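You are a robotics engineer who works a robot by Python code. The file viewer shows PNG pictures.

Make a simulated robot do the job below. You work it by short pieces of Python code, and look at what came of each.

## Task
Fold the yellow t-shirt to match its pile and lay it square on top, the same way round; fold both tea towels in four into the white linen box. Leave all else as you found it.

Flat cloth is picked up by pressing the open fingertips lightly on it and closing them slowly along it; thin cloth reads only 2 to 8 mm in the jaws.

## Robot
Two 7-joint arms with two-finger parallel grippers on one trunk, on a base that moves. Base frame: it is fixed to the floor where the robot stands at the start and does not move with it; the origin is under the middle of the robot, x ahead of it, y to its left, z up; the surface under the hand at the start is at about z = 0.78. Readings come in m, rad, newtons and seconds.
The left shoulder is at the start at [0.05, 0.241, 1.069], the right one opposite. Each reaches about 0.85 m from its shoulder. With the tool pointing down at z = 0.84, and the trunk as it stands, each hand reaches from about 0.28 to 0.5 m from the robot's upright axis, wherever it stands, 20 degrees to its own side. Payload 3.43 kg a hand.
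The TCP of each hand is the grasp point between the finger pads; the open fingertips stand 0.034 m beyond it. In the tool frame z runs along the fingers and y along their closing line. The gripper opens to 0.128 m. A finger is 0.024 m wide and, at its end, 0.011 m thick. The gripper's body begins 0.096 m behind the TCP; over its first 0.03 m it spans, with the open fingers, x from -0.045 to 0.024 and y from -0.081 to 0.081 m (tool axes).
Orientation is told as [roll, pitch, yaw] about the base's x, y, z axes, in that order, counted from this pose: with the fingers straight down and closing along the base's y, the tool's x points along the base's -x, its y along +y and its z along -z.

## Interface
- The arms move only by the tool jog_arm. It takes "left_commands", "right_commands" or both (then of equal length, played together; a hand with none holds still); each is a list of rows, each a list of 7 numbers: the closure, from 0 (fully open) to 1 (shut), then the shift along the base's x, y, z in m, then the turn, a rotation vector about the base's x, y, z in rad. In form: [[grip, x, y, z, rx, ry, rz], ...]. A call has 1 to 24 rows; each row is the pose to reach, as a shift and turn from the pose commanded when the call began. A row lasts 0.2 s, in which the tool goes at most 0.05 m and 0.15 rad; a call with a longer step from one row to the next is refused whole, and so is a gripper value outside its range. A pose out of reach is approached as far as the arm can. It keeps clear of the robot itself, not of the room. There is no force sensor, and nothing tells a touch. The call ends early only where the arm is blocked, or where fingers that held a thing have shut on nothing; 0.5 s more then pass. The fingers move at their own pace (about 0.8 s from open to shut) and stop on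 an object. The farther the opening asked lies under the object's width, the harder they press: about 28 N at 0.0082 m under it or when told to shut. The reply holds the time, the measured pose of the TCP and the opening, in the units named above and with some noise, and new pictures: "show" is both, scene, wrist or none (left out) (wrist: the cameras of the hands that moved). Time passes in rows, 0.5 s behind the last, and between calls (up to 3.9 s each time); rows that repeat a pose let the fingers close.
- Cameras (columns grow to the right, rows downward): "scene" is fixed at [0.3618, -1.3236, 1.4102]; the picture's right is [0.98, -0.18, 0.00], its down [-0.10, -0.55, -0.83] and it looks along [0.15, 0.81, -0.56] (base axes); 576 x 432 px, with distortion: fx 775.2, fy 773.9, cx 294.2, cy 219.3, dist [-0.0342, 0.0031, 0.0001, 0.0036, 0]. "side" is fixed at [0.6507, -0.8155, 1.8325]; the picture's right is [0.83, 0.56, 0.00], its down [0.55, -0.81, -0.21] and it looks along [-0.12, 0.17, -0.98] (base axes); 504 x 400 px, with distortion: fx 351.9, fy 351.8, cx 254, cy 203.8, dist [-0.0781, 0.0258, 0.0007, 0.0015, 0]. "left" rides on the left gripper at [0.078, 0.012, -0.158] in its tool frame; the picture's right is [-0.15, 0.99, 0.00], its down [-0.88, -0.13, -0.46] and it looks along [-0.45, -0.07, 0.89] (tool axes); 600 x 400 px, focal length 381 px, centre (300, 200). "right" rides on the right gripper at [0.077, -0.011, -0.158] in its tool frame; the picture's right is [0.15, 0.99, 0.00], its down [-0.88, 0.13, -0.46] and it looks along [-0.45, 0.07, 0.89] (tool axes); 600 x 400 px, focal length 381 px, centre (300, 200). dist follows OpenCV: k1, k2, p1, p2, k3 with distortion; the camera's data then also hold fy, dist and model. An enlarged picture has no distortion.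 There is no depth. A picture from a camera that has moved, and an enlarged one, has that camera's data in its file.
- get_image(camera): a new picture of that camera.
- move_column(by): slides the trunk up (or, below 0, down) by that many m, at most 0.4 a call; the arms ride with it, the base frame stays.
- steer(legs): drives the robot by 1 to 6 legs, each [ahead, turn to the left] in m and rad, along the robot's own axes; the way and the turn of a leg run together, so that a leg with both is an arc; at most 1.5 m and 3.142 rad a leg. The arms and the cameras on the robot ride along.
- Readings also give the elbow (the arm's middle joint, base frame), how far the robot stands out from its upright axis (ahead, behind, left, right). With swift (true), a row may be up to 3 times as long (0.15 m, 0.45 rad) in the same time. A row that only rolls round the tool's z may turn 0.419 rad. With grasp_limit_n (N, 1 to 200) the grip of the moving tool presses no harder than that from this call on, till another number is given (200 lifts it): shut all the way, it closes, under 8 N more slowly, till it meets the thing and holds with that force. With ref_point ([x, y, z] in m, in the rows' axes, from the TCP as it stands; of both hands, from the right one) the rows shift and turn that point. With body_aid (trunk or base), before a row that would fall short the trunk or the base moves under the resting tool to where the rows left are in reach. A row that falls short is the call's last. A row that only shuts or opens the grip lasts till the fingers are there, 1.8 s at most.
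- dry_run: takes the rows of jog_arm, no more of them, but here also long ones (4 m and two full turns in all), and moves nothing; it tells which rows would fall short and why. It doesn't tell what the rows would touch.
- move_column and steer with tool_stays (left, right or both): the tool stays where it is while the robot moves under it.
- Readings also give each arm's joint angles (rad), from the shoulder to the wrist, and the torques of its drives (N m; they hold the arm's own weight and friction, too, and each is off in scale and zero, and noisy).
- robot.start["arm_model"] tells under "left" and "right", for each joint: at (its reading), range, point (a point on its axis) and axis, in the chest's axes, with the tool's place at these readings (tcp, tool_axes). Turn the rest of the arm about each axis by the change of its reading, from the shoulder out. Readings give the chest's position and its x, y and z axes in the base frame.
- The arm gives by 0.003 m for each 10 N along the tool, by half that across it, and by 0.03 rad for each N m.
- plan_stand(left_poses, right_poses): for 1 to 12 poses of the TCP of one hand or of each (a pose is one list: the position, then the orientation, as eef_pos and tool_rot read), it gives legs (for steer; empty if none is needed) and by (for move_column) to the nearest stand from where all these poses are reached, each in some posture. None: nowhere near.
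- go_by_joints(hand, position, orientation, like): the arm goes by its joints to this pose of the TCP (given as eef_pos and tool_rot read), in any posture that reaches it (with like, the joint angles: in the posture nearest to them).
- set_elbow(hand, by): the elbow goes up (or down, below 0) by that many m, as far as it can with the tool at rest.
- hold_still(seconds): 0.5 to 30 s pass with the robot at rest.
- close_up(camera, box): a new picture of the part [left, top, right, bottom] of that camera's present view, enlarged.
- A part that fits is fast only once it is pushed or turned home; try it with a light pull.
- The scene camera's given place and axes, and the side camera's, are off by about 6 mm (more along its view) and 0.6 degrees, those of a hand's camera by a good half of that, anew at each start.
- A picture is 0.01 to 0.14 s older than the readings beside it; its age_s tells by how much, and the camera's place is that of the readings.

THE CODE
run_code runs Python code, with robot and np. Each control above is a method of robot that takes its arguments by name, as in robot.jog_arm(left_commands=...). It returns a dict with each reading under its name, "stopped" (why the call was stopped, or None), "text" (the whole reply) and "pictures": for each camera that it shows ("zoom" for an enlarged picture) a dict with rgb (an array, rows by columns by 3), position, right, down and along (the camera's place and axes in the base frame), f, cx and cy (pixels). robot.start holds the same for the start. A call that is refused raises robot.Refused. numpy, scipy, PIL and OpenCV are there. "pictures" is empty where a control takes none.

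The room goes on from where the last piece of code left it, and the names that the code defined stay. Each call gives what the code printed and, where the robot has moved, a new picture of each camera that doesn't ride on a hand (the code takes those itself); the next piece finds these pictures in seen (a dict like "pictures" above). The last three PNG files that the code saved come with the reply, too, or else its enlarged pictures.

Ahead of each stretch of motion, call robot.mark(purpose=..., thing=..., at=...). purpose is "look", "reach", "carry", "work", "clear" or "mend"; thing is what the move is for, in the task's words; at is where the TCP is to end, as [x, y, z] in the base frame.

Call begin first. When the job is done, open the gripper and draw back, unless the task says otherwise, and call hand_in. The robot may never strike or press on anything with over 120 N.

Request:
begin()

```text
The code runs in /workdir/runs/start0.
time_s: 0.0
left_eef_pos: [0.5067, -0.0399, 0.9551]
left_tool_rot: [0.0, 0.0, 0.002]
left_grip_width: 0.1282
left_joint angles: [1.836, -0.028, -1.578, 1.035, 1.806, -1.693, 1.077]
left_joint torques: [22.24, 0.61, 4.91, -1.11, 0.07, -0.06, -0.1]
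left_elbow: [0.349, 0.212, 1.15]
right_eef_pos: [0.3205, -0.395, 0.9763]
right_tool_rot: [0.0, -0.002, 0.0]
right_grip_width: 0.1282
right_joint angles: [0.176, 2.154, -0.023, 2.084, 2.157, -1.438, 0.415]
right_joint torques: [5.18, 9.59, 4.66, -2.78, 0.14, 0.21, -0.22]
right_elbow: [0.04, -0.5, 1.24]
trunk travel left (down, up): [-0.24, 0.161]
robot x, y, heading: [0.0018, 0.0052, 0.002]
stands out: [0.55, 0.28, 0.29, 0.57]
chest position: [-0.0, 0.0, 1.0689]
chest axes: [[1.0, 0.0, 0.0], [0.0, 1.0, 0.0], [0.0, 0.0, 1.0]]
at 0 s; pictures: scene, side
```

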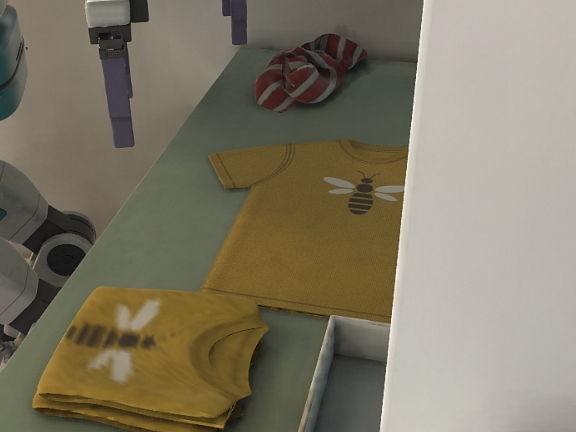

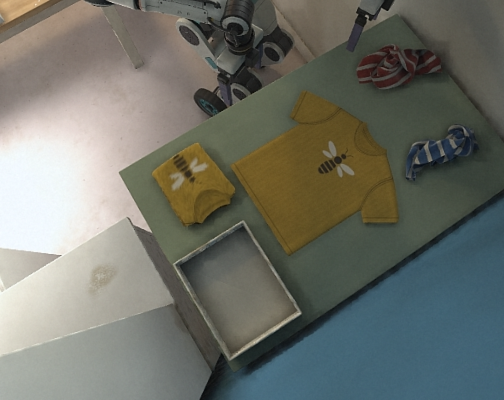

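```python
from PIL import Image
import cv2, json
print(robot.start.keys())
for k,v in robot.start.items():
    if k not in('pictures','text'): print(k, v)
def save(p,name,scale=1):
    im=Image.fromarray(p['rgb'])
    if scale!=1: im=im.resize((int(im.width*scale),int(im.height*scale)),Image.LANCZOS)
    im.save(name)
L=robot.get_image(camera='left'); R=robot.get_image(camera='right')
print({k:v for k,v in L['pictures']['left'].items() if k!='rgb'})
print({k:v for k,v in robot.start['pictures']['side'].items() if k!='rgb'})
save(L['pictures']['left'],'l.png',1.5); save(R['pictures']['right'],'r.png',1.5)
z=robot.close_up(camera='side',box=[100,0,504,400])
print({k:v for k,v in z['pictures']['zoom'].items() if k!='rgb'}, z['pictures']['zoom']['rgb'].shape)
save(z['pictures']['zoom'],'z.png',1.5)
```

```text
dict_keys(['stopped', 'text', 'time_s', 'left_eef_pos', 'left_tool_rot', 'left_grip_width', 'left_joint angles', 'left_joint torques', 'left_elbow', 'right_eef_pos', 'right_tool_rot', 'right_grip_width', 'right_joint angles', 'right_joint torques', 'right_elbow', 'trunk travel left (down, up)', 'robot x, y, heading', 'stands out', 'chest position', 'chest axes', 'pictures', 'arm_model'])
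stopped None
time_s 0.0
left_eef_pos [0.5067, -0.0399, 0.9551]
left_tool_rot [0.0, 0.0, 0.002]
left_grip_width 0.1282
left_joint angles [1.836, -0.028, -1.578, 1.035, 1.806, -1.693, 1.077]
left_joint torques [22.24, 0.61, 4.91, -1.11, 0.07, -0.06, -0.1]
left_elbow [0.349, 0.212, 1.15]
right_eef_pos [0.3205, -0.395, 0.9763]
right_tool_rot [0.0, -0.002, 0.0]
right_grip_width 0.1282
right_joint angles [0.176, 2.154, -0.023, 2.084, 2.157, -1.438, 0.415]
right_joint torques [5.18, 9.59, 4.66, -2.78, 0.14, 0.21, -0.22]
right_elbow [0.04, -0.5, 1.24]
trunk travel left (down, up) [-0.24, 0.161]
robot x, y, heading [0.0018, 0.0052, 0.002]
stands out [0.55, 0.28, 0.29, 0.57]
chest position [-0.0, 0.0, 1.0689]
chest axes [[1.0, 0.0, 0.0], [0.0, 1.0, 0.0], [0.0, 0.0, 1.0]]
arm_model {'left': {'at': [1.83591, -0.02827, -1.57743, 1.03446, 1.80676, -1.69349, 1.07739], 'range': [[-1.15192, 2.96706], [-0.40143, 2.56563], [-2.56563, 2.56563], [0.03491, 2.51327], [-2.86234, 2.86234], [-2.00713, 2.00713], [-3.00197, 3.00197]], 'point': [[0.05, 0.1767, 0.0], [0.05, 0.2411, 0.0], [0.1397, 0.2385, 0.0244], [0.3485, 0.2124, 0.0809], [0.4106, 0.1383, 0.0973], [0.5067, -0.04, 0.1221], [0.5067, -0.04, 0.0671]], 'axis': [[0.0, -1.0, 0.0], [-0.262, 0.0, 0.9651], [-0.9647, 0.0283, -0.2619], [0.2621, 0.0066, -0.965], [-0.471, 0.8737, -0.122], [-0.8802, -0.4746, 0.0], [0.0001, -0.0004, 1.0]], 'slides': [False, False, False, False, False, False, False], 'tcp': [0.5067, -0.0399, -0.1139], 'tool_axes': [[-1.0, -0.001, 0.0001], [-0.001, 1.0, 0.0004], [-0.0001, 0.0004, -1.0]]}, 'right': {'at': [0.17645, 2.15443, -0.02251, 2.08462, 2.15688, -1.43885, 0.41469], 'range': [[-1.15192, 2.96706], [-0.40143, 2.56563], [-2.56563, 2.56563], [0.03491, 2.51327], [-2.86234, 2.86234], [-2.00713, 2.00713], [-3.00197, 3.00197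]], 'point': [[0.05, -0.1768, 0.0], [0.05, -0.2412, 0.0], [0.041, -0.3188, 0.0505], [0.0398, -0.5001, 0.1713], [0.1349, -0.4764, 0.1698], [0.32, -0.3949, 0.1433], [0.3202, -0.3949, 0.0883]], 'axis': [[0.0, -1.0, 0.0], [-0.9845, 0.0, -0.1756], [-0.0967, -0.8345, 0.5425], [-0.1243, 0.5509, 0.8252], [0.9075, 0.3994, -0.1299], [0.403, -0.9152, 0.0014], [0.002, -0.0006, -1.0]], 'slides': [False, False, False, False, False, False, False], 'tcp': [0.3205, -0.3951, -0.0927], 'tool_axes': [[-1.0, -0.0001, -0.002], [-0.0001, 1.0, -0.0006], [0.002, -0.0006, -1.0]]}}
{'position': array([ 0.4291, -0.0294,  1.1136]), 'right': array([1.467e-01, 9.892e-01, 9.000e-04]), 'down': array([ 0.8805, -0.131 ,  0.4556]), 'along': array([ 0.4508, -0.066 , -0.8902]), 'f': 381.2, 'cx': 300.0, 'cy': 200.0, 'age_s': 0.041}
{'position': array([ 0.6507, -0.8155,  1.8325]), 'right': array([0.827 , 0.5623, 0.    ]), 'down': array([ 0.5503, -0.8093, -0.2055]), 'along': array([-0.1155,  0.1699, -0.9787]), 'f': 351.9, 'cx': 254.0, 'cy': 203.8, 'fy': 351.8, 'dist': array([-0.0781,  0.0258,  0.0007,  0.0015,  0.    ]), 'model': 'radial', 'age_s': 0.12}
{'position': array([ 0.6507, -0.8155,  1.8325]), 'right': array([0.827 , 0.5623, 0.    ]), 'down': array([ 0.5503, -0.8093, -0.2055]), 'along': array([-0.1155,  0.1699, -0.9787]), 'f': 331.3, 'cx': 244.0, 'cy': 202.0, 'age_s': 0.12} (396, 504, 3)
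at 0 s; pictures: l.png, r.png, z.png
```

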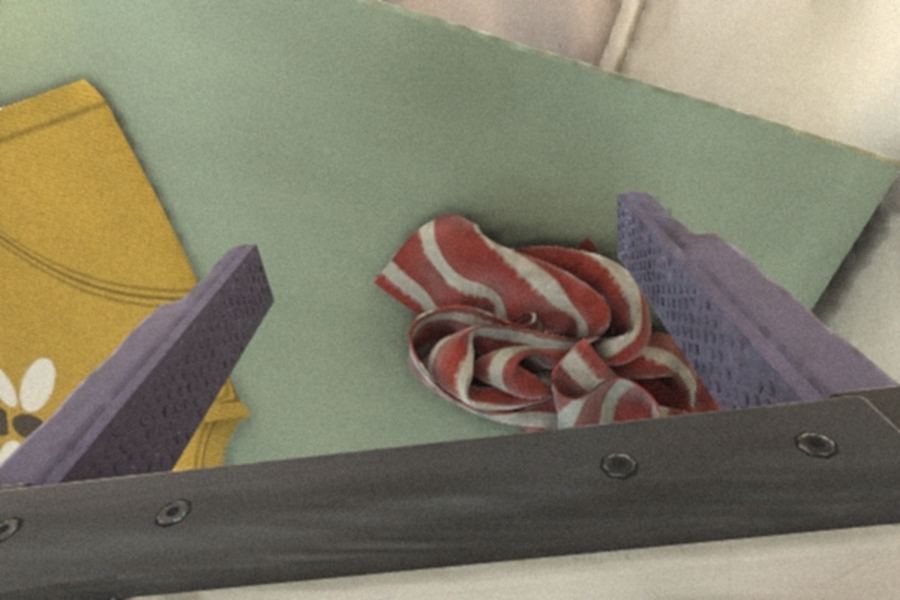

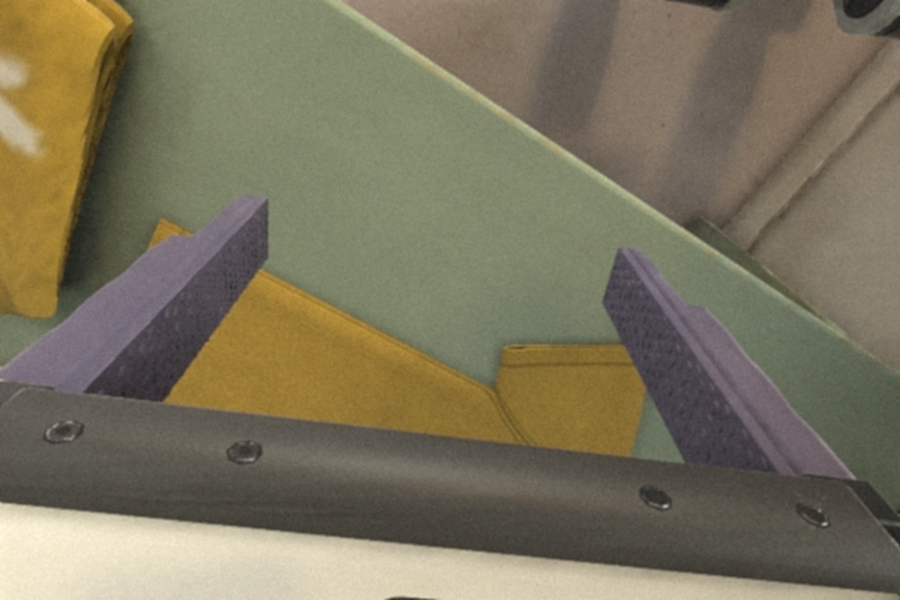

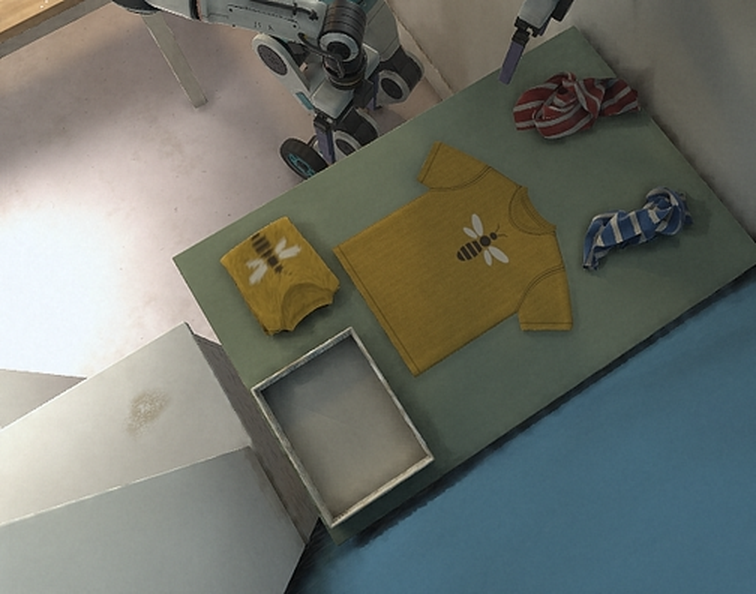

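```python
def proj(p,P):
    P=np.asarray(P,float); d=P-p['position']
    x=d@p['right']; y=d@p['down']; z=d@p['along']
    x=x/z;y=y/z
    if 'dist' in p and p.get('dist') is not None:
        k1,k2,p1,p2,k3=p['dist']; r2=x*x+y*y
        c=1+k1*r2+k2*r2**2+k3*r2**3
        x,y=x*c+2*p1*x*y+p2*(r2+2*x*x), y*c+p1*(r2+2*y*y)+2*p2*x*y
    return np.stack([p['f']*x+p['cx'],p.get('fy',p['f'])*y+p['cy']],-1)
def ray(p,u,v):
    if 'dist' in p and p.get('dist') is not None:
        K=np.array([[p['f'],0,p['cx']],[0,p.get('fy',p['f']),p['cy']],[0,0,1]])
        x,y=cv2.undistortPoints(np.array([[[u,v]]],float),K,np.array(p['dist'],float))[0,0]
    else: x,y=(u-p['cx'])/p['f'],(v-p['cy'])/p['f']
    d=x*p['right']+y*p['down']+p['along']; return d/np.linalg.norm(d)
def unp(p,u,v,z=0.78):
    d=ray(p,u,v); return p['position']+d*(z-p['position'][2])/d[2]
def tri(obs):
    A=np.zeros((3,3));b=np.zeros(3)
    for p,u,v in obs:
        d=ray(p,u,v);M=np.eye(3)-np.outer(d,d);A+=M;b+=M@p['position']
    X=np.linalg.solve(A,b)
    return X,[np.round(proj(p,X)-[u,v],1) for p,u,v in obs]
# ortho: up = +x, left = +y
def ortho(p,xr=(0.15,1.15),yr=(-1.25,0.25),z=0.78,res=0.0015,grid=0.1,name=None,gain=1.0,marks=None):
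    xs=np.arange(xr[1],xr[0],-res); ys=np.arange(yr[1],yr[0],-res)
    X,Y=np.meshgrid(xs,ys,indexing='ij')
    P=np.stack([X,Y,np.full_like(X,z)],-1)
    uv=proj(p,P).astype(np.float32)
    im=cv2.remap(p['rgb'],uv[...,0],uv[...,1],cv2.INTER_CUBIC)
    im[((P-p['position'])@p['along'])<=0.01]=0
    im=np.clip(im.astype(float)*gain,0,255).astype(np.uint8)
    if grid:
        ov=im.copy()
        for x in np.arange(np.ceil(xr[0]/grid)*grid,xr[1],grid):
            r=int(round((xr[1]-x)/res)); cv2.line(ov,(0,r),(im.shape[1],r),(255,255,255),1)
        for y in np.arange(np.ceil(yr[0]/grid)*grid,yr[1],grid):
            c=int(round((yr[1]-y)/res)); cv2.line(ov,(c,0),(c,im.shape[0]),(255,255,255),1)
        im=cv2.addWeighted(im,0.75,ov,0.25,0)
        for x in np.arange(np.ceil(xr[0]/grid)*grid,xr[1],grid):
            r=int(round((xr[1]-x)/res)); cv2.putText(im,'%.2f'%x,(2,r-2),0,0.4,(255,255,0),1)
        for y in np.arange(np.ceil(yr[0]/grid)*grid,yr[1],grid):
            c=int(round((yr[1]-y)/res)); cv2.putText(im,'%.2f'%y,(c+2,12),0,0.4,(0,255,255),1)
    if marks is not None:
        for m in marks: cv2.circle(im,(int(round((yr[1]-m[1])/res)),int(round((xr[1]-m[0])/res))),3,(255,0,255),-1)
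    if name: Image.fromarray(im).save(name)
    return im
def zoom(cam,box): return robot.close_up(camera=cam,box=[int(b) for b in box])['pictures']['zoom']
S0=robot.start['pictures']
ortho(S0['side'],xr=(0.0,1.2),yr=(-1.3,0.3),name='o.png',gain=1.4)
z1=zoom('side',[140,130,250,235]);save(z1,'z1.png',2)
z2=zoom('scene',[20,260,300,432]);save(z2,'z2.png',2)
print(z1['rgb'].shape,z2['rgb'].shape)
```

```text
(396, 504, 3) (435, 576, 3)
at 0 s; pictures: o.png, z1.png, z2.png
```

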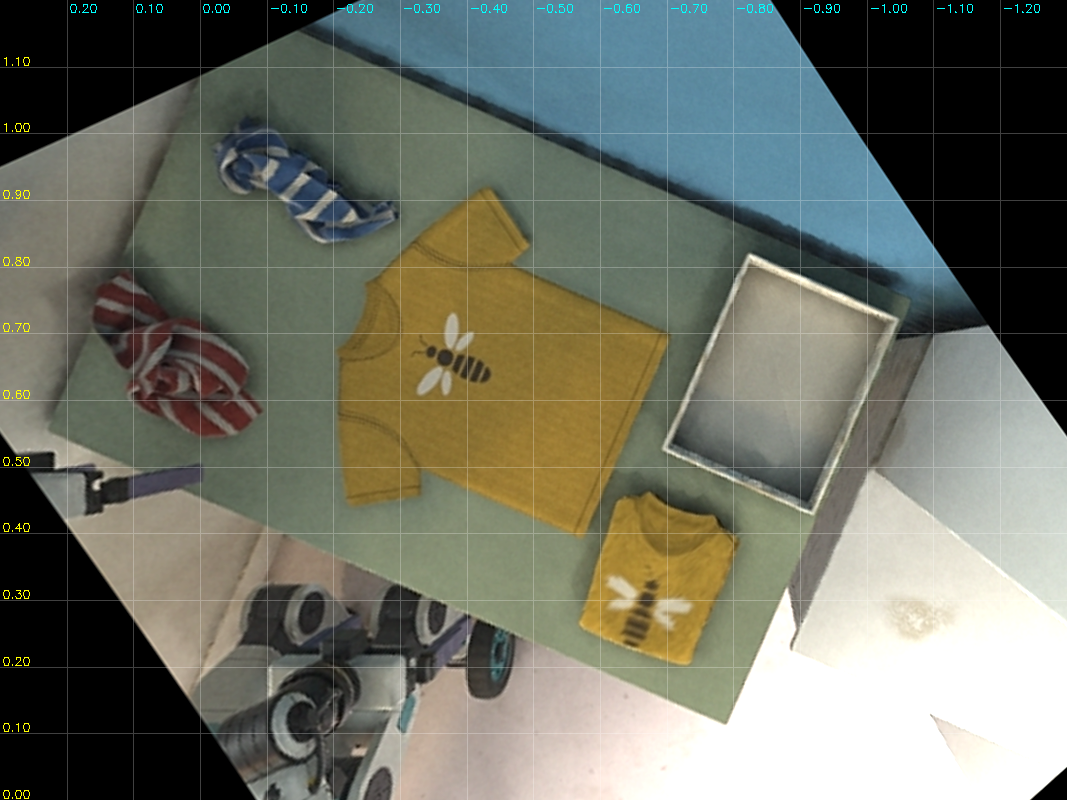

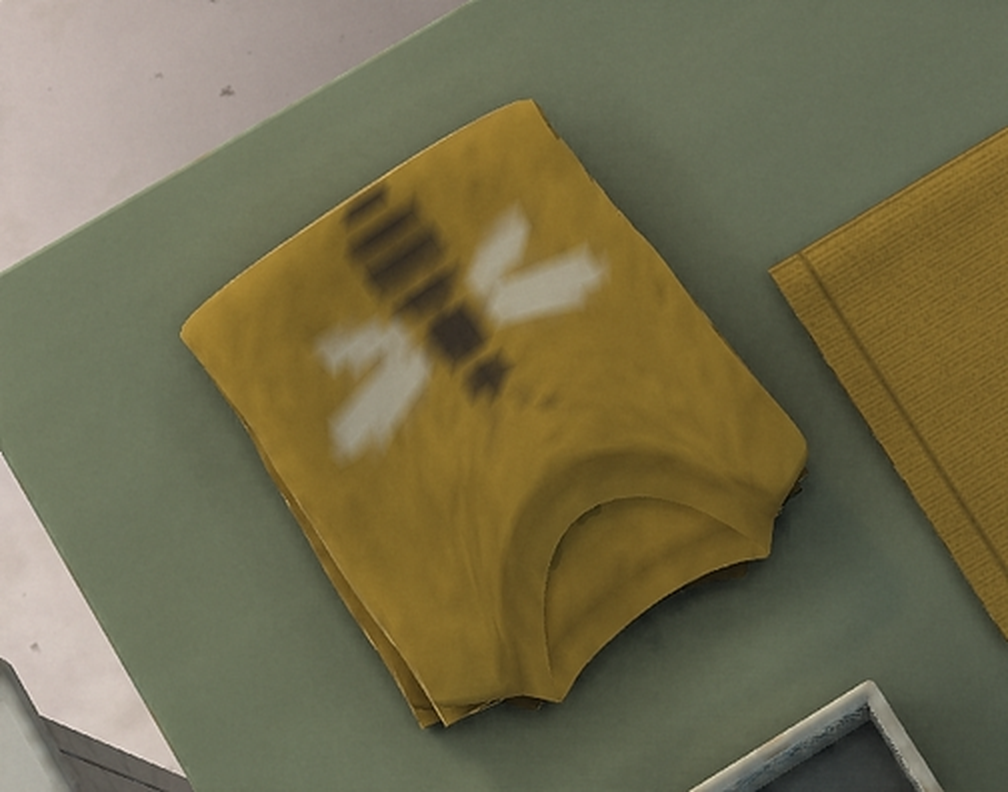

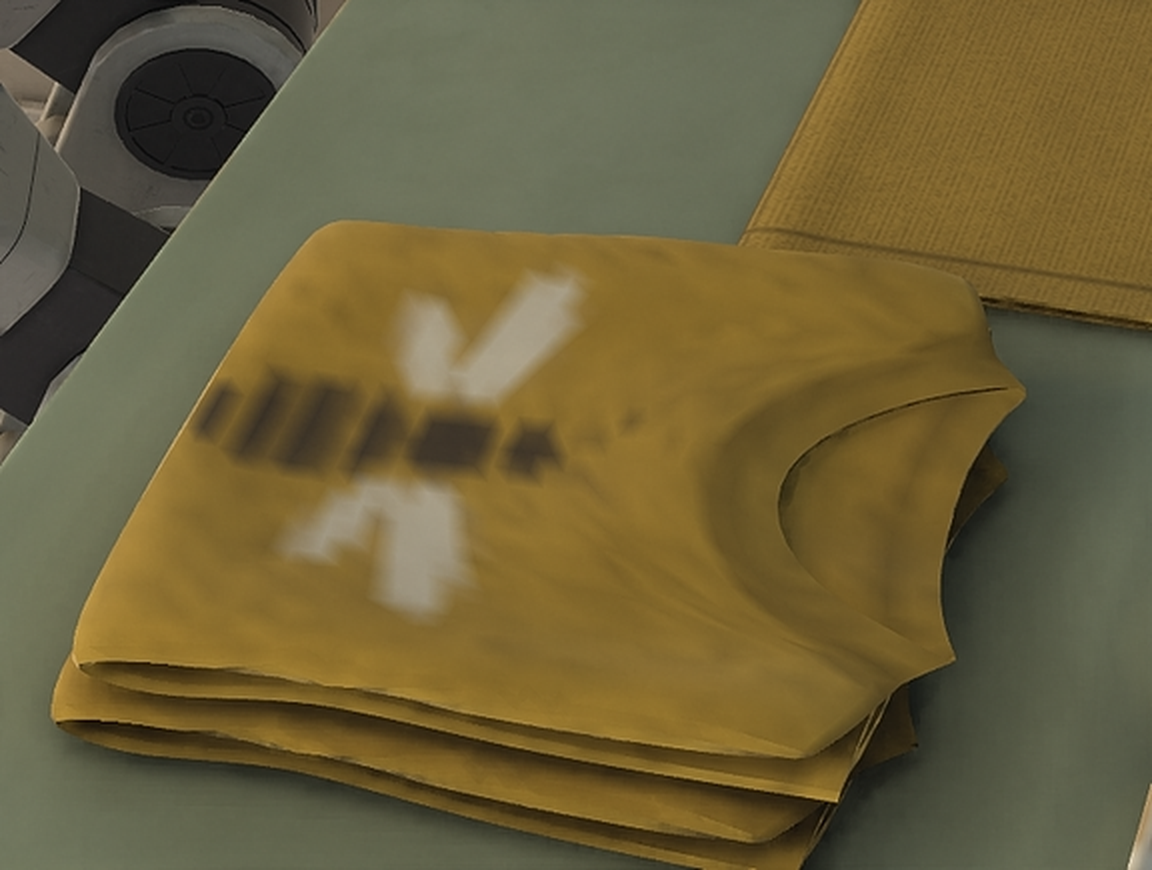

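```python
z1=zoom('side',[220,80,410,265]);save(z1,'z1.png',2)
z2=zoom('side',[345,30,455,110]);save(z2,'z2.png',2)
z3=zoom('side',[390,110,490,190]);save(z3,'z3.png',2)
Zs=z1;Zr=z2;Zb=z3
```

```text
at 0 s; pictures: z1.png, z2.png, z3.png
```

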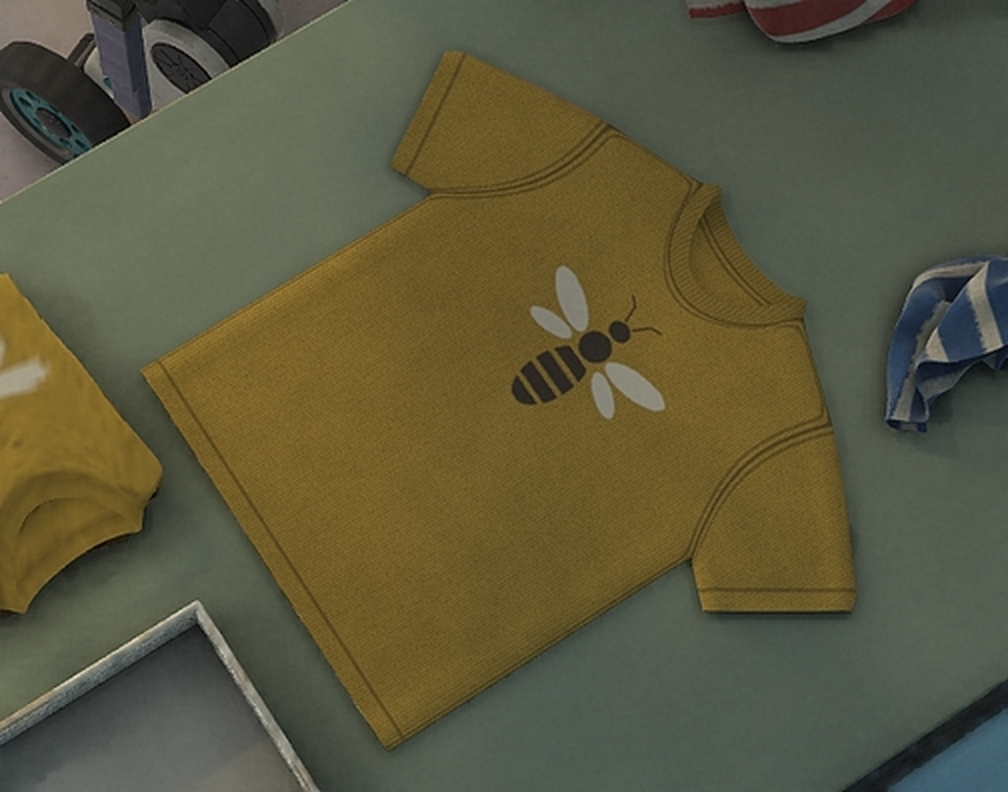

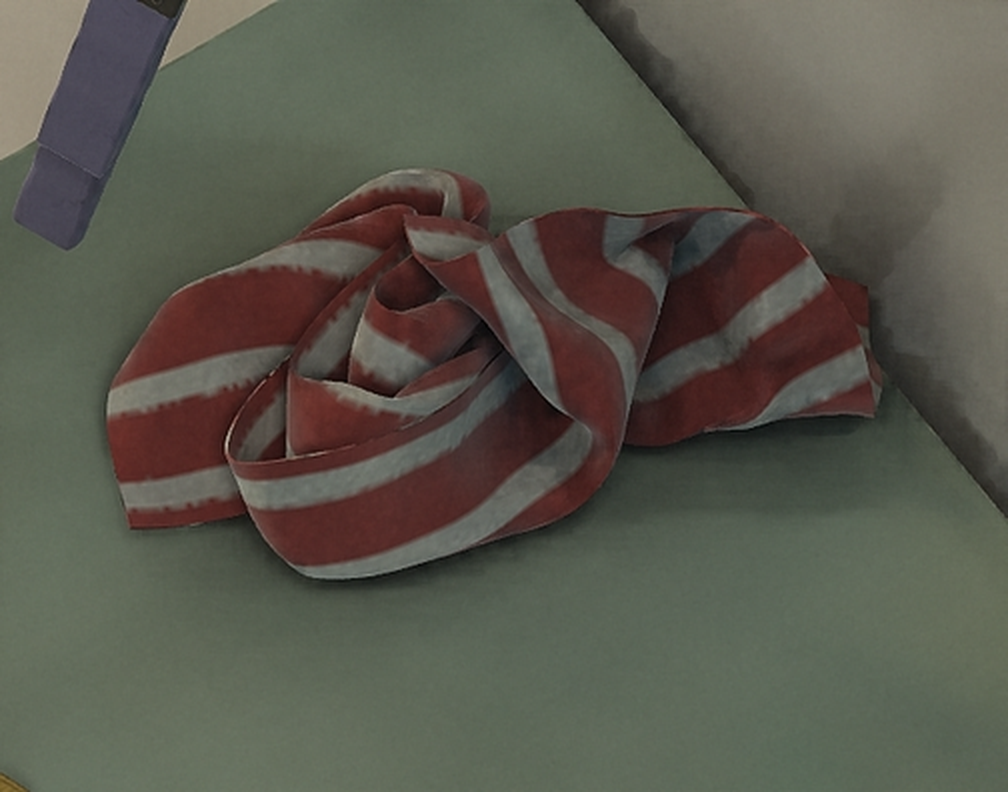

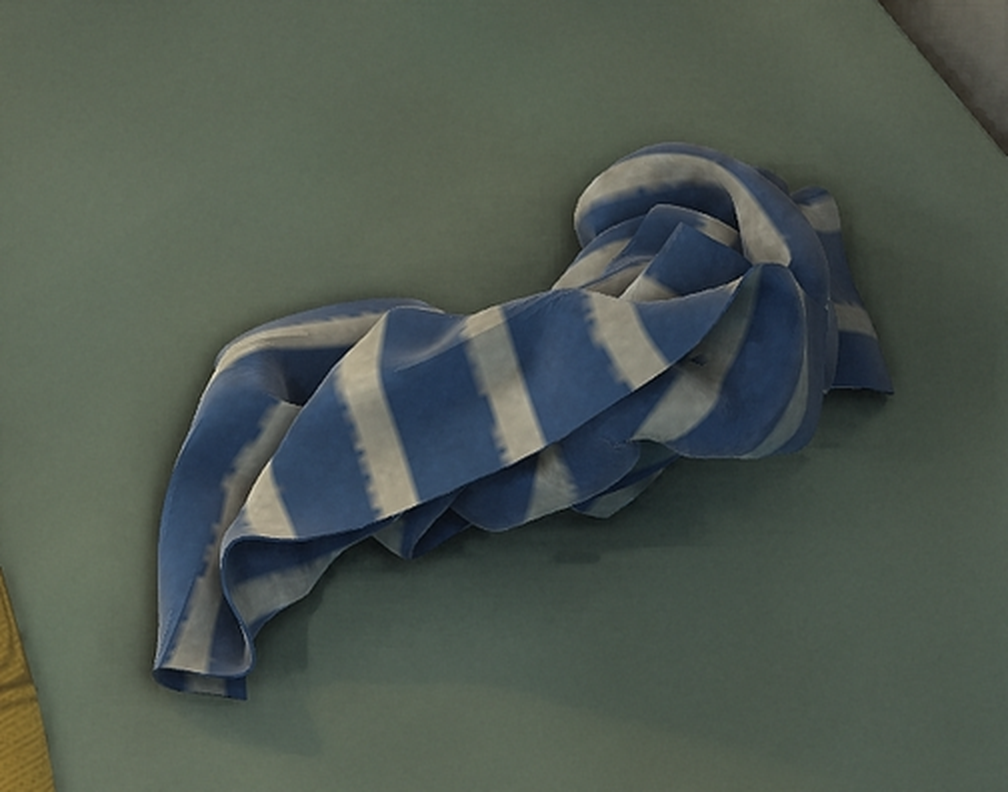

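```python
c1=zoom('scene',[190,120,420,330]);save(c1,'z1.png',2)
c2=zoom('scene',[230,15,390,125]);save(c2,'z2.png',2)
c3=zoom('side',[160,210,320,375]);save(c3,'z3.png',2)
```

```text
at 0 s; pictures: z1.png, z2.png, z3.png
```

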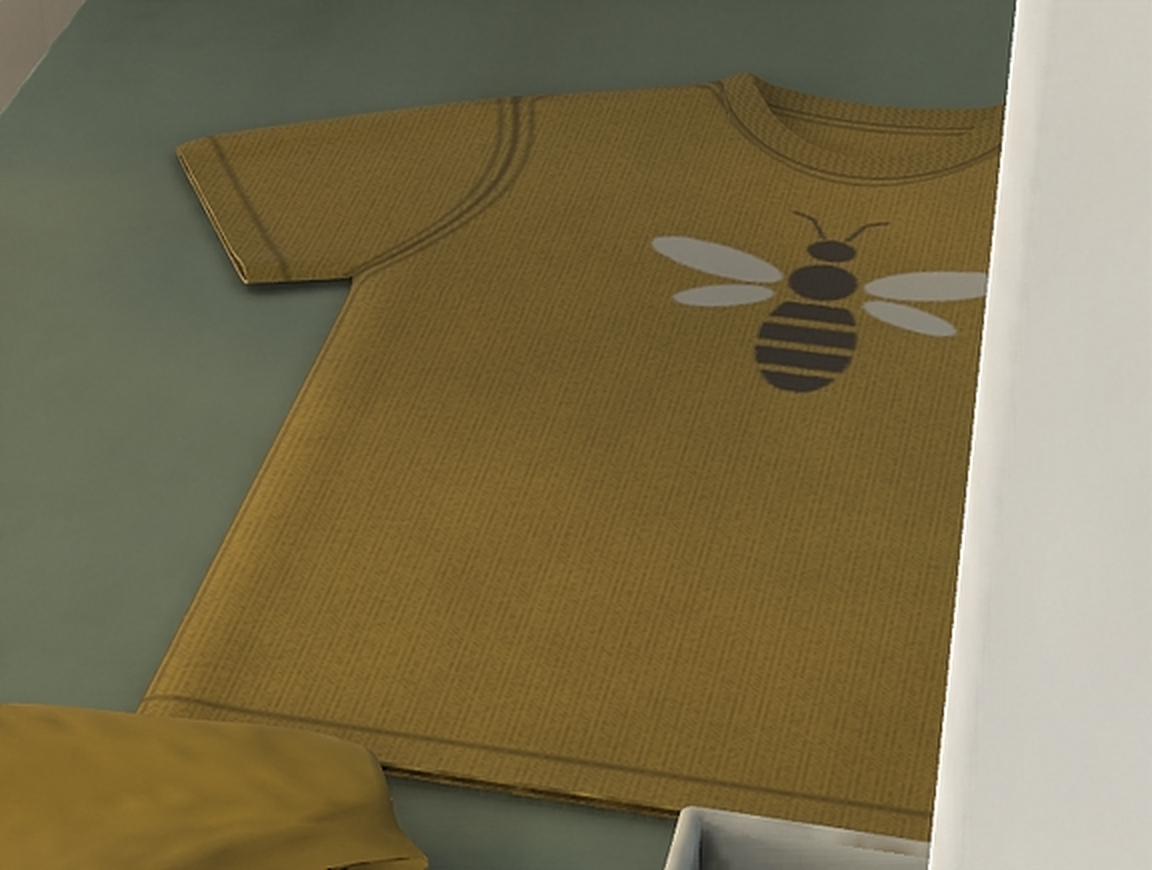

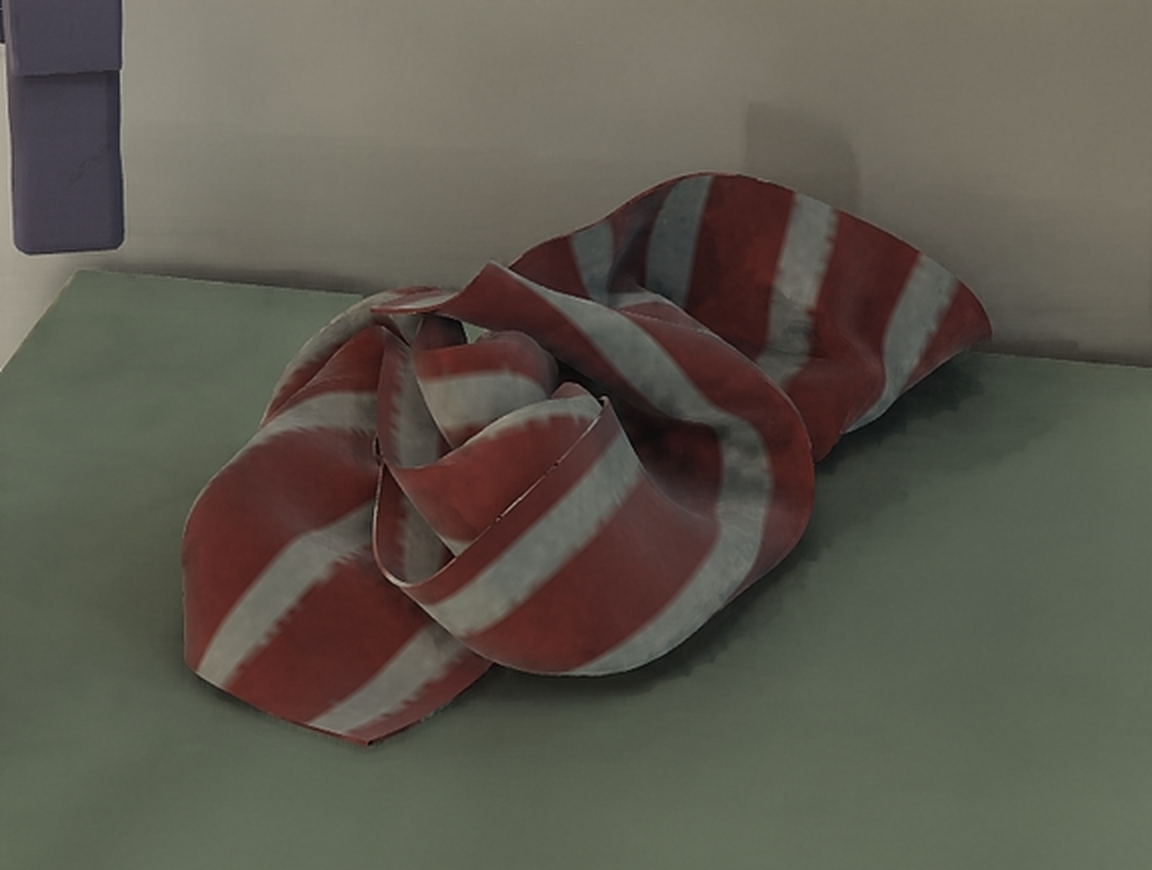

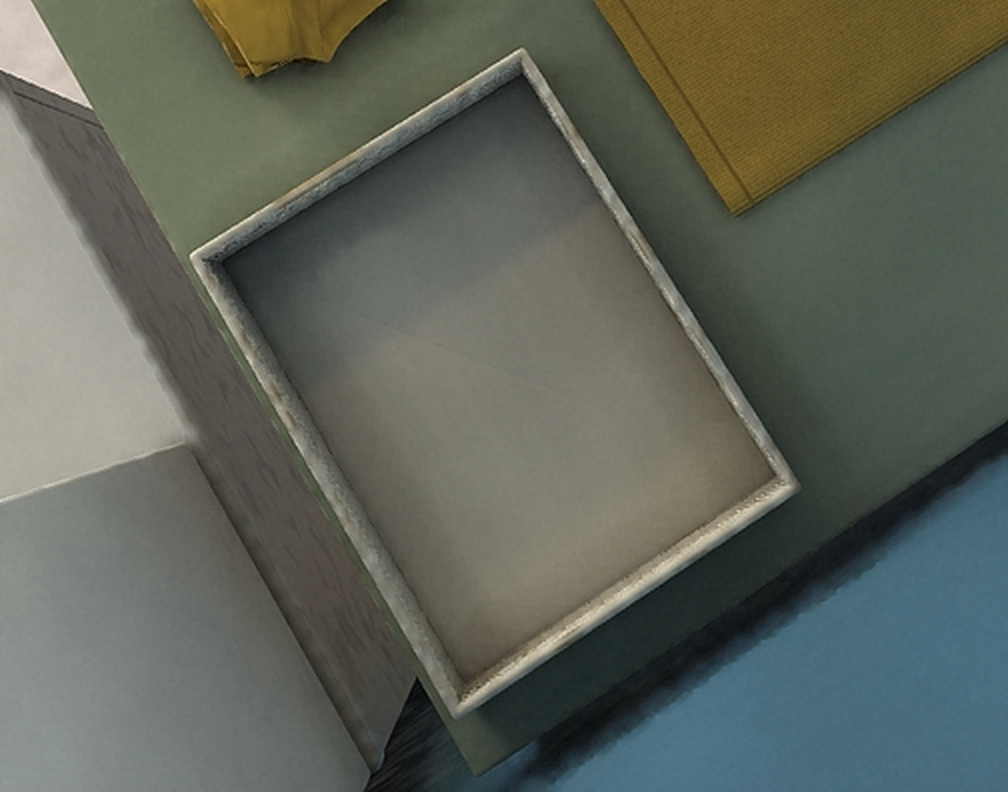

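```python
Lp=L['pictures']['left'];Rp=R['pictures']['right']
pts={'sl_tip':[(Zs,446/2,52/2),(c1,178/2,150/2),(Lp,83/1.5,80/1.5)],
'thorax':[(Zs,595/2,346/2),(c1,823/2,283/2)],
'sl_low':[(Zs,392/2,163/2),(c1,246/2,285/2),(Rp,503/1.5,347/1.5)],
'pit':[(Zs,430/2,194/2),(c1,353/2,277/2),(Rp,496/1.5,388/1.5)],
'hem':[(Zs,141/2,371/2),(Rp,162/1.5,219/1.5)],
'collar':[(Zs,719/2,189/2),(c1,748/2,72/2),(Lp,249/1.5,414/1.5)],
'boxc':[(c3,522/2,48/2),(c1,686/2,808/2)],
'tablecorner':[(c2,76/2,271/2),(S0['side'],398.5,14)],
}
for k,o in pts.items():
    X,e=tri(o);print(k,X.round(4),e,[unp(p,u,v,0.785).round(3)[:2] for p,u,v in o])
for uv in [(398.5,14),(119,172),(235,372),(503,191)]: print(unp(S0['side'],*uv).round(3))
```

```text
sl_tip [ 0.4353 -0.2276  0.7884] [array([-4. , -4.8]), array([11. ,  3.3]), array([0.7, 0.9])] [array([ 0.444, -0.229]), array([ 0.428, -0.215]), array([ 0.435, -0.23 ])]
thorax [ 0.658  -0.3668  0.7877] [array([-3.1, -4.6]), array([11. ,  2.5])] [array([ 0.666, -0.369]), array([ 0.652, -0.358])]
sl_low [ 0.451  -0.3348  0.7907] [array([-6.1, -2.8]), array([13.2,  2.9]), array([3.5, 1.7])] [array([ 0.46 , -0.331]), array([ 0.443, -0.32 ]), array([ 0.453, -0.338])]
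pit [ 0.489  -0.3351  0.7883] [array([-4.4, -4.5]), array([11.4,  4.9]), array([1.2, 1.8])] [array([ 0.498, -0.336]), array([ 0.482, -0.322]), array([ 0.489, -0.336])]
hem [ 0.3941 -0.5747  0.7775] [array([-0.8,  0.2]), array([0.9, 1. ])] [array([ 0.397, -0.576]), array([ 0.39 , -0.572])]
collar [ 0.6678 -0.208   0.7885] [array([-5. , -4.8]), array([8.8, 4.3]), array([1.7, 3.7])] [array([ 0.678, -0.209]), array([ 0.664, -0.193]), array([ 0.665, -0.21 ])]
boxc [ 0.5283 -0.6974  0.8401] [array([-3.3, -5. ]), array([13.4,  3.3])] [array([ 0.529, -0.694]), array([ 0.537, -0.633])]
tablecorner [0.5503 0.2344 0.7834] [array([21.6,  6.8]), array([-2.2, -3. ])] [array([0.539, 0.244]), array([0.563, 0.226])]
[0.563 0.231 0.78 ]
[ 0.116 -0.788  0.78 ]
[ 0.754 -1.064  0.78 ]
[ 1.158 -0.153  0.78 ]
at 0 s; pictures: none, as the robot has not moved
```

```python
a1=zoom('side',[130,0,330,140]);save(a1,'z1.png',2)
a2=zoom('scene',[0,0,200,400]);save(a2,'z2.png',2)
a3=zoom('side',[0,150,260,400]);save(a3,'z3.png',2)
```

```text
at 0 s; pictures: z1.png, z2.png, z3.png
```

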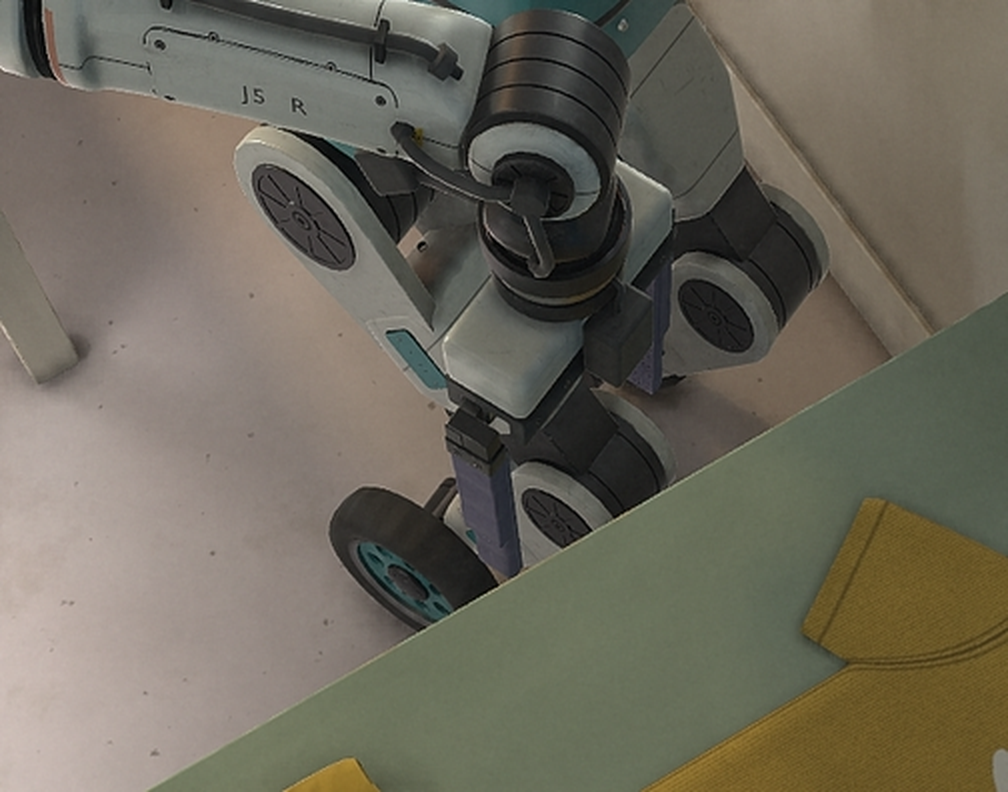

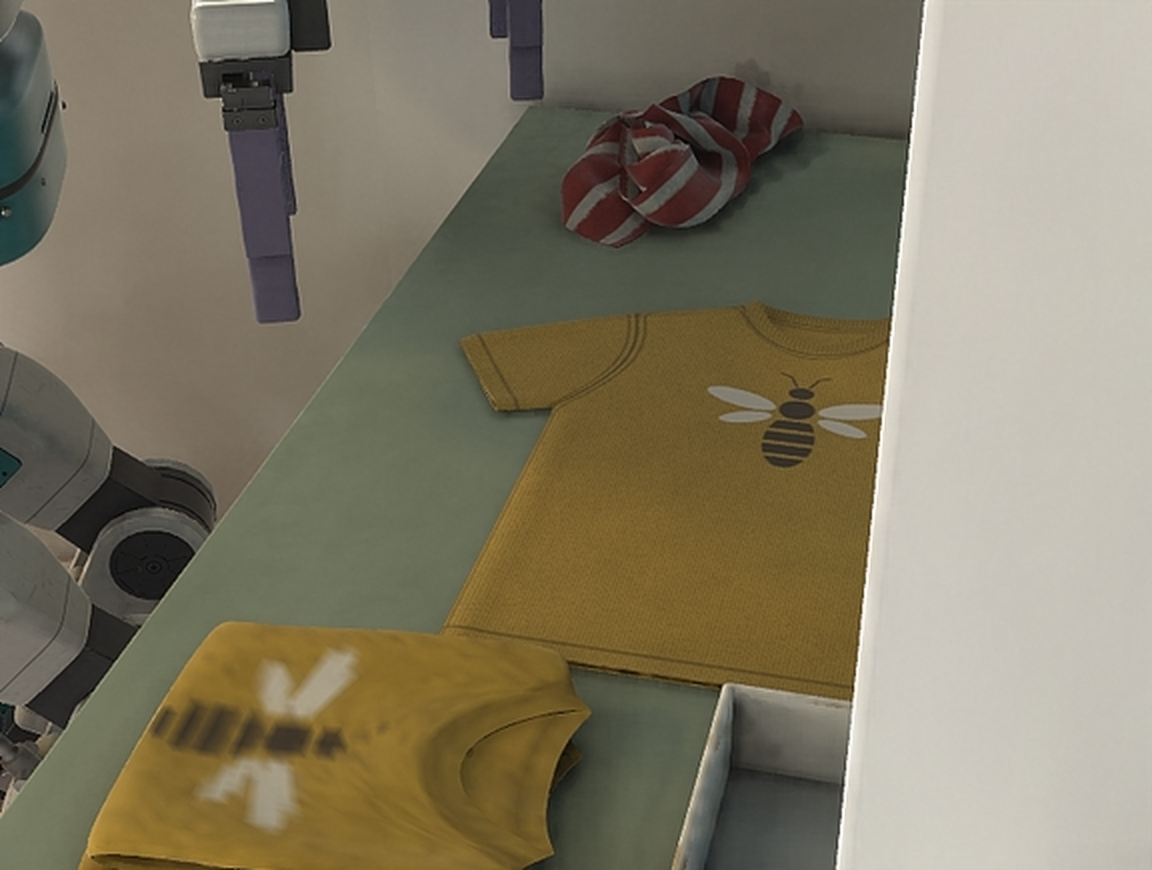

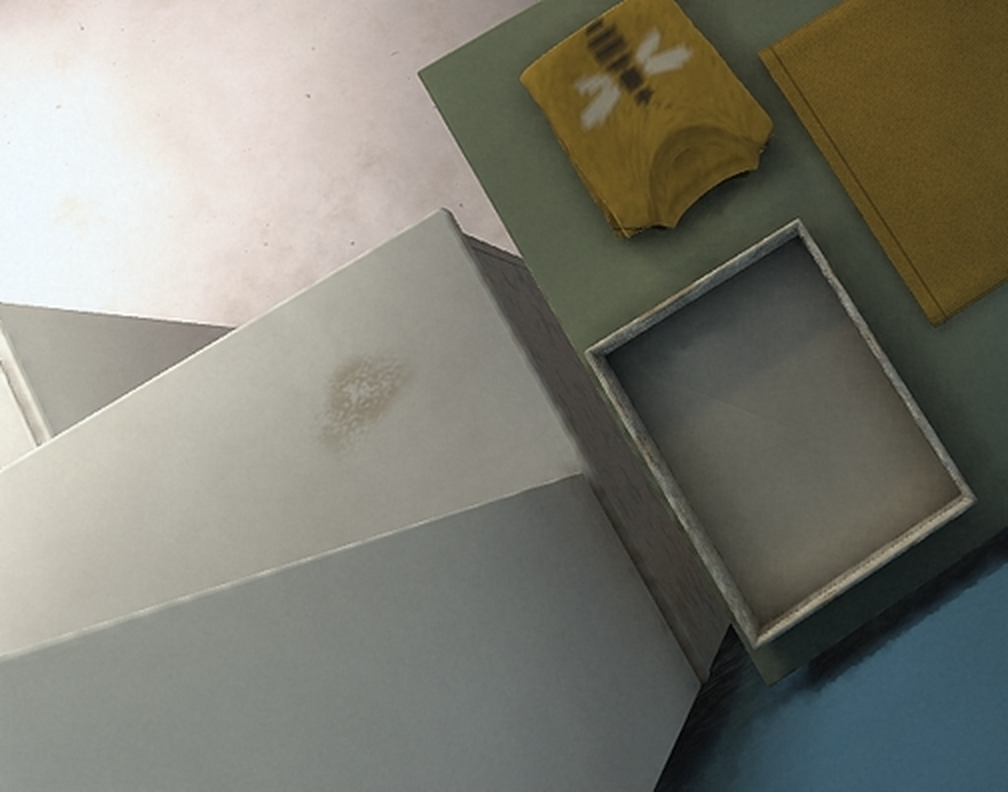

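```python
TH=np.radians(-23.6)
def Rz(a): return np.array([[np.cos(a),-np.sin(a),0],[np.sin(a),np.cos(a),0],[0,0,1]])
RT=Rz(TH)
def T2B(p): return np.asarray(p,float)@RT.T
def B2T(p): return np.asarray(p,float)@RT
print('knee',tri([(a1,716/2,316/2),(a2,153/2,566/2)]))
# cabinet edge
for z in [0.85,0.9,0.95,1.0]:
    P=unp(a3,583/2,474/2,z); print(z,P.round(3),B2T(P).round(3),proj(a2,P)*2, B2T(unp(a3,445/2,208/2,z)).round(3))
print('wall foot',B2T(unp(a1,893/2,356/2,0)),B2T(unp(a1,830/2,275/2,0)))
p1=zoom('side',[140,130,250,235]);p2=zoom('scene',[20,260,300,432])
pp={'nl':[(p1,530/2,100/2),(p2,335/2,222/2)],'nr':[(p1,182/2,330/2),(p2,75/2,655/2)],'cl':[(p1,769/2,556/2),(p2,1025/2,391/2)],'cr':[(p1,558/2,702/2),(p2,955/2,659/2)],'thor':[(p1,455/2,335/2),(p2,452/2,442/2)],'fr':[(p1,447/2,724/2),(p2,838/2,800/2)],'fl':[(p1,806/2,450/2),(p2,975/2,285/2)]}
for k,o in pp.items():
    X,e=tri(o);print(k,B2T(X).round(4),e)
def orthoT(p,ur=(0.35,1.2),vr=(-0.8,0.5),z=0.78,res=0.00125,grid=0.1,name=None,gain=1.0,marks=None):
    q=dict(p)
    for k in('position','right','down','along'): q[k]=B2T(p[k])
    return ortho(q,ur,vr,z,res,grid,name,gain,marks)
orthoT(S0['side'],name='o.png',gain=1.4,z=0.785);
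for k,uv in dict(sl_tip=(446,52),sl_low=(392,163),pit=(430,194),hemN=(141,371),hemF=(389,749),pitF=(692,556),slF_low=(703,611),slF_tip=(854,611),shF=(831,425),colF=(806,301),colN=(719,189),shN=(611,124),tail=(516,397)).items():
    print(k,B2T(unp(Zs,uv[0]/2,uv[1]/2,0.785)).round(3))
```

```text
knee (array([0.13324397, 0.07893336, 0.38780194]), [array([-4.6, -5.5]), array([6.4, 1.9])])
0.85 [ 0.509 -1.     0.85 ] [ 0.866 -0.712  0.85 ] [ 880.55466808 1223.25556951] [ 0.587 -0.704  0.85 ]
0.9 [ 0.516 -0.99   0.9  ] [ 0.869 -0.701  0.9  ] [ 903.81240437 1112.58860781] [ 0.604 -0.693  0.9  ]
0.95 [ 0.523 -0.981  0.95 ] [ 0.872 -0.689  0.95 ] [928.6770612  994.27545856] [ 0.621 -0.682  0.95 ]
1.0 [ 0.53  -0.972  1.   ] [ 0.875 -0.678  1.   ] [955.32113535 867.4953327 ] [ 0.638 -0.671  1.   ]
wall foot [0.04309954 0.44090409 0.        ] [-0.08788143  0.43768671  0.        ]
nl [ 0.4812 -0.4186  0.821 ] [array([-7. , -7.6]), array([13.7,  4.1])]
nr [ 0.4892 -0.5875  0.8175] [array([-8.2, -8. ]), array([17.8,  4.7])]
cl [ 0.6942 -0.4337  0.8118] [array([-6.3, -8.6]), array([14.9,  3.9])]
cr [ 0.7012 -0.5346  0.8123] [array([-5.7, -7.8]), array([14.6,  3.9])]
thor [ 0.5502 -0.4947  0.8177] [array([-7.2, -8.1]), array([15.5,  4.3])]
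fr [ 0.6832 -0.5769  0.8028] [array([-5.9, -7.8]), array([15.4,  4.1])]
fl [ 0.6684 -0.3989  0.8172] [array([-4.8, -6.5]), array([10.9,  3. ])]
sl_tip [ 0.499 -0.032  0.785]
sl_low [ 0.554 -0.119  0.785]
pit [ 0.591 -0.109  0.785]
hemN [ 0.594 -0.369  0.785]
hemF [ 0.925 -0.366  0.785]
pitF [ 0.926 -0.104  0.785]
slF_low [ 0.963 -0.121  0.785]
slF_tip [ 1.02  -0.029  0.785]
shF [0.901 0.04  0.785]
colF [0.813 0.083 0.785]
colN [0.705 0.08  0.785]
shN [0.617 0.042 0.785]
tail [ 0.759 -0.144  0.785]
at 0 s; pictures: o.png
```

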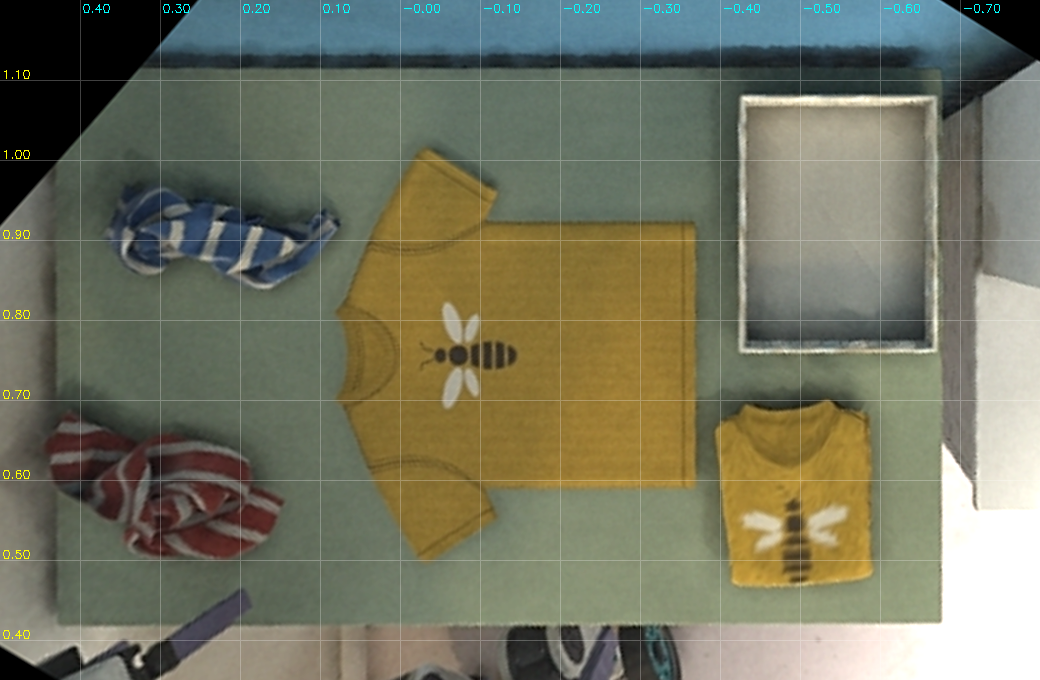

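```python
a4=zoom('side',[0,0,180,120]);save(a4,'z1.png',2)
print('leg foot',B2T(unp(S0['side'],139,66,0)))
for uv in [(0,42),(85,2),(60,15)]: print(B2T(unp(S0['side'],*uv,0.75)))
def onplane(p,u,v,y):
    d=ray(p,u,v);return p['position']+d*(y-p['position'][1])/d[1]
for uv in [(66,150),(50,220),(10,262),(110,450),(60,380),(0,345),(215,510)]:
    print(uv,[onplane(a2,uv[0]/2,uv[1]/2,y).round(3) for y in(-0.08,0,0.08,0.16)])
print('wheel',B2T(unp(a1,408/2,580/2,0.1)),unp(a1,408/2,580/2,0.1))
from scipy.spatial.transform import Rotation as Rot
AM=robot.start['arm_model']
def fk(h,q,full=False):
    m=AM[h];Rm=np.eye(3);t=np.zeros(3);P=[];A=[]
    for i in range(7):
        a=np.array(m['axis'][i]);a=a/np.linalg.norm(a);p=np.array(m['point'][i])
        P.append(Rm@p+t);A.append(Rm@a)
        Ri=Rot.from_rotvec(a*(q[i]-m['at'][i])).as_matrix()
        t=t+Rm@(p-Ri@p);Rm=Rm@Ri
    x=Rm@np.array(m['tcp'])+t;Rt=Rm@np.array(m['tool_axes']).T
    return (x,Rt,np.array(P),np.array(A)) if full else (x,Rt)
R0=np.diag([-1.,1,-1])
def rpy2R(r): return Rot.from_euler('xyz',r).as_matrix()@R0
def R2rpy(Rm): return Rot.from_matrix(Rm@R0).as_euler('xyz')
print(fk('left',robot.start['left_joint angles']))
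print(robot.dry_run(left_commands=[[0,0.1,0.28,-0.13,0,0,0]])['text'])
print(robot.dry_run(left_commands=[[0,0.2,0.28,-0.13,0,0,0]]))
```

```text
leg foot [-0.47423829 -0.41471075  0.        ]
[-0.28425602 -0.83371458  0.75      ]
[-0.26175011 -0.49067834  0.75      ]
[-0.26265532 -0.59489055  0.75      ]
(66, 150) [array([ 0.149, -0.08 ,  0.905]), array([0.135, 0.   , 0.872]), array([0.121, 0.08 , 0.84 ]), array([0.108, 0.16 , 0.807])]
(50, 220) [array([ 0.126, -0.08 ,  0.849]), array([0.111, 0.   , 0.813]), array([0.096, 0.08 , 0.777]), array([0.081, 0.16 , 0.74 ])]
(10, 262) [array([ 0.09 , -0.08 ,  0.816]), array([0.072, 0.   , 0.778]), array([0.055, 0.08 , 0.74 ]), array([0.037, 0.16 , 0.701])]
(110, 450) [array([ 0.134, -0.08 ,  0.635]), array([0.119, 0.   , 0.585]), array([0.104, 0.08 , 0.535]), array([0.09 , 0.16 , 0.485])]
(60, 380) [array([ 0.107, -0.08 ,  0.707]), array([0.09 , 0.   , 0.662]), array([0.074, 0.08 , 0.616]), array([0.057, 0.16 , 0.571])]
(0, 345) [array([ 0.067, -0.08 ,  0.744]), array([0.048, 0.   , 0.701]), array([0.029, 0.08 , 0.658]), array([0.01 , 0.16 , 0.615])]
(215, 510) [array([ 0.21 , -0.08 ,  0.563]), array([0.201, 0.   , 0.508]), array([0.191, 0.08 , 0.453]), array([0.181, 0.16 , 0.399])]
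wheel [ 0.0355626 -0.2124111  0.1      ] [-0.05245033 -0.20888307  0.1       ]
(array([ 0.50690671, -0.03973033, -0.11402238]), array([[-9.99999926e-01, -5.91692528e-04,  8.98933807e-04],
       [-5.90801390e-04,  9.99999957e-01,  9.47273695e-04],
       [-8.99094082e-04,  9.46642489e-04, -9.99999232e-01]]))
every row is in reach
{'stopped': None, 'text': 'left hand would fall short: row 1 (row 1: the arm is stretched; short by 0.091 m and 0.0 rad; no clear posture reaches the last pose from here; it does with the base 0.1 m ahead and 0.0 to the left; it does with the tool turned by [0.0, -0.524, 0.0] rad about the base axes; with body_aid the robot looks for a place from which the rows are in reach)', 'left hand would fall short': 'row 1 (row 1: the arm is stretched; short by 0.091 m and 0.0 rad; no clear posture reaches the last pose from here; it does with the base 0.1 m ahead and 0.0 to the left; it does with the tool turned by [0.0, -0.524, 0.0] rad about the base axes; with body_aid the robot looks for a place from which the rows are in reach)', 'pictures': {}}
at 0 s; pictures: scene, side, z1.png
```

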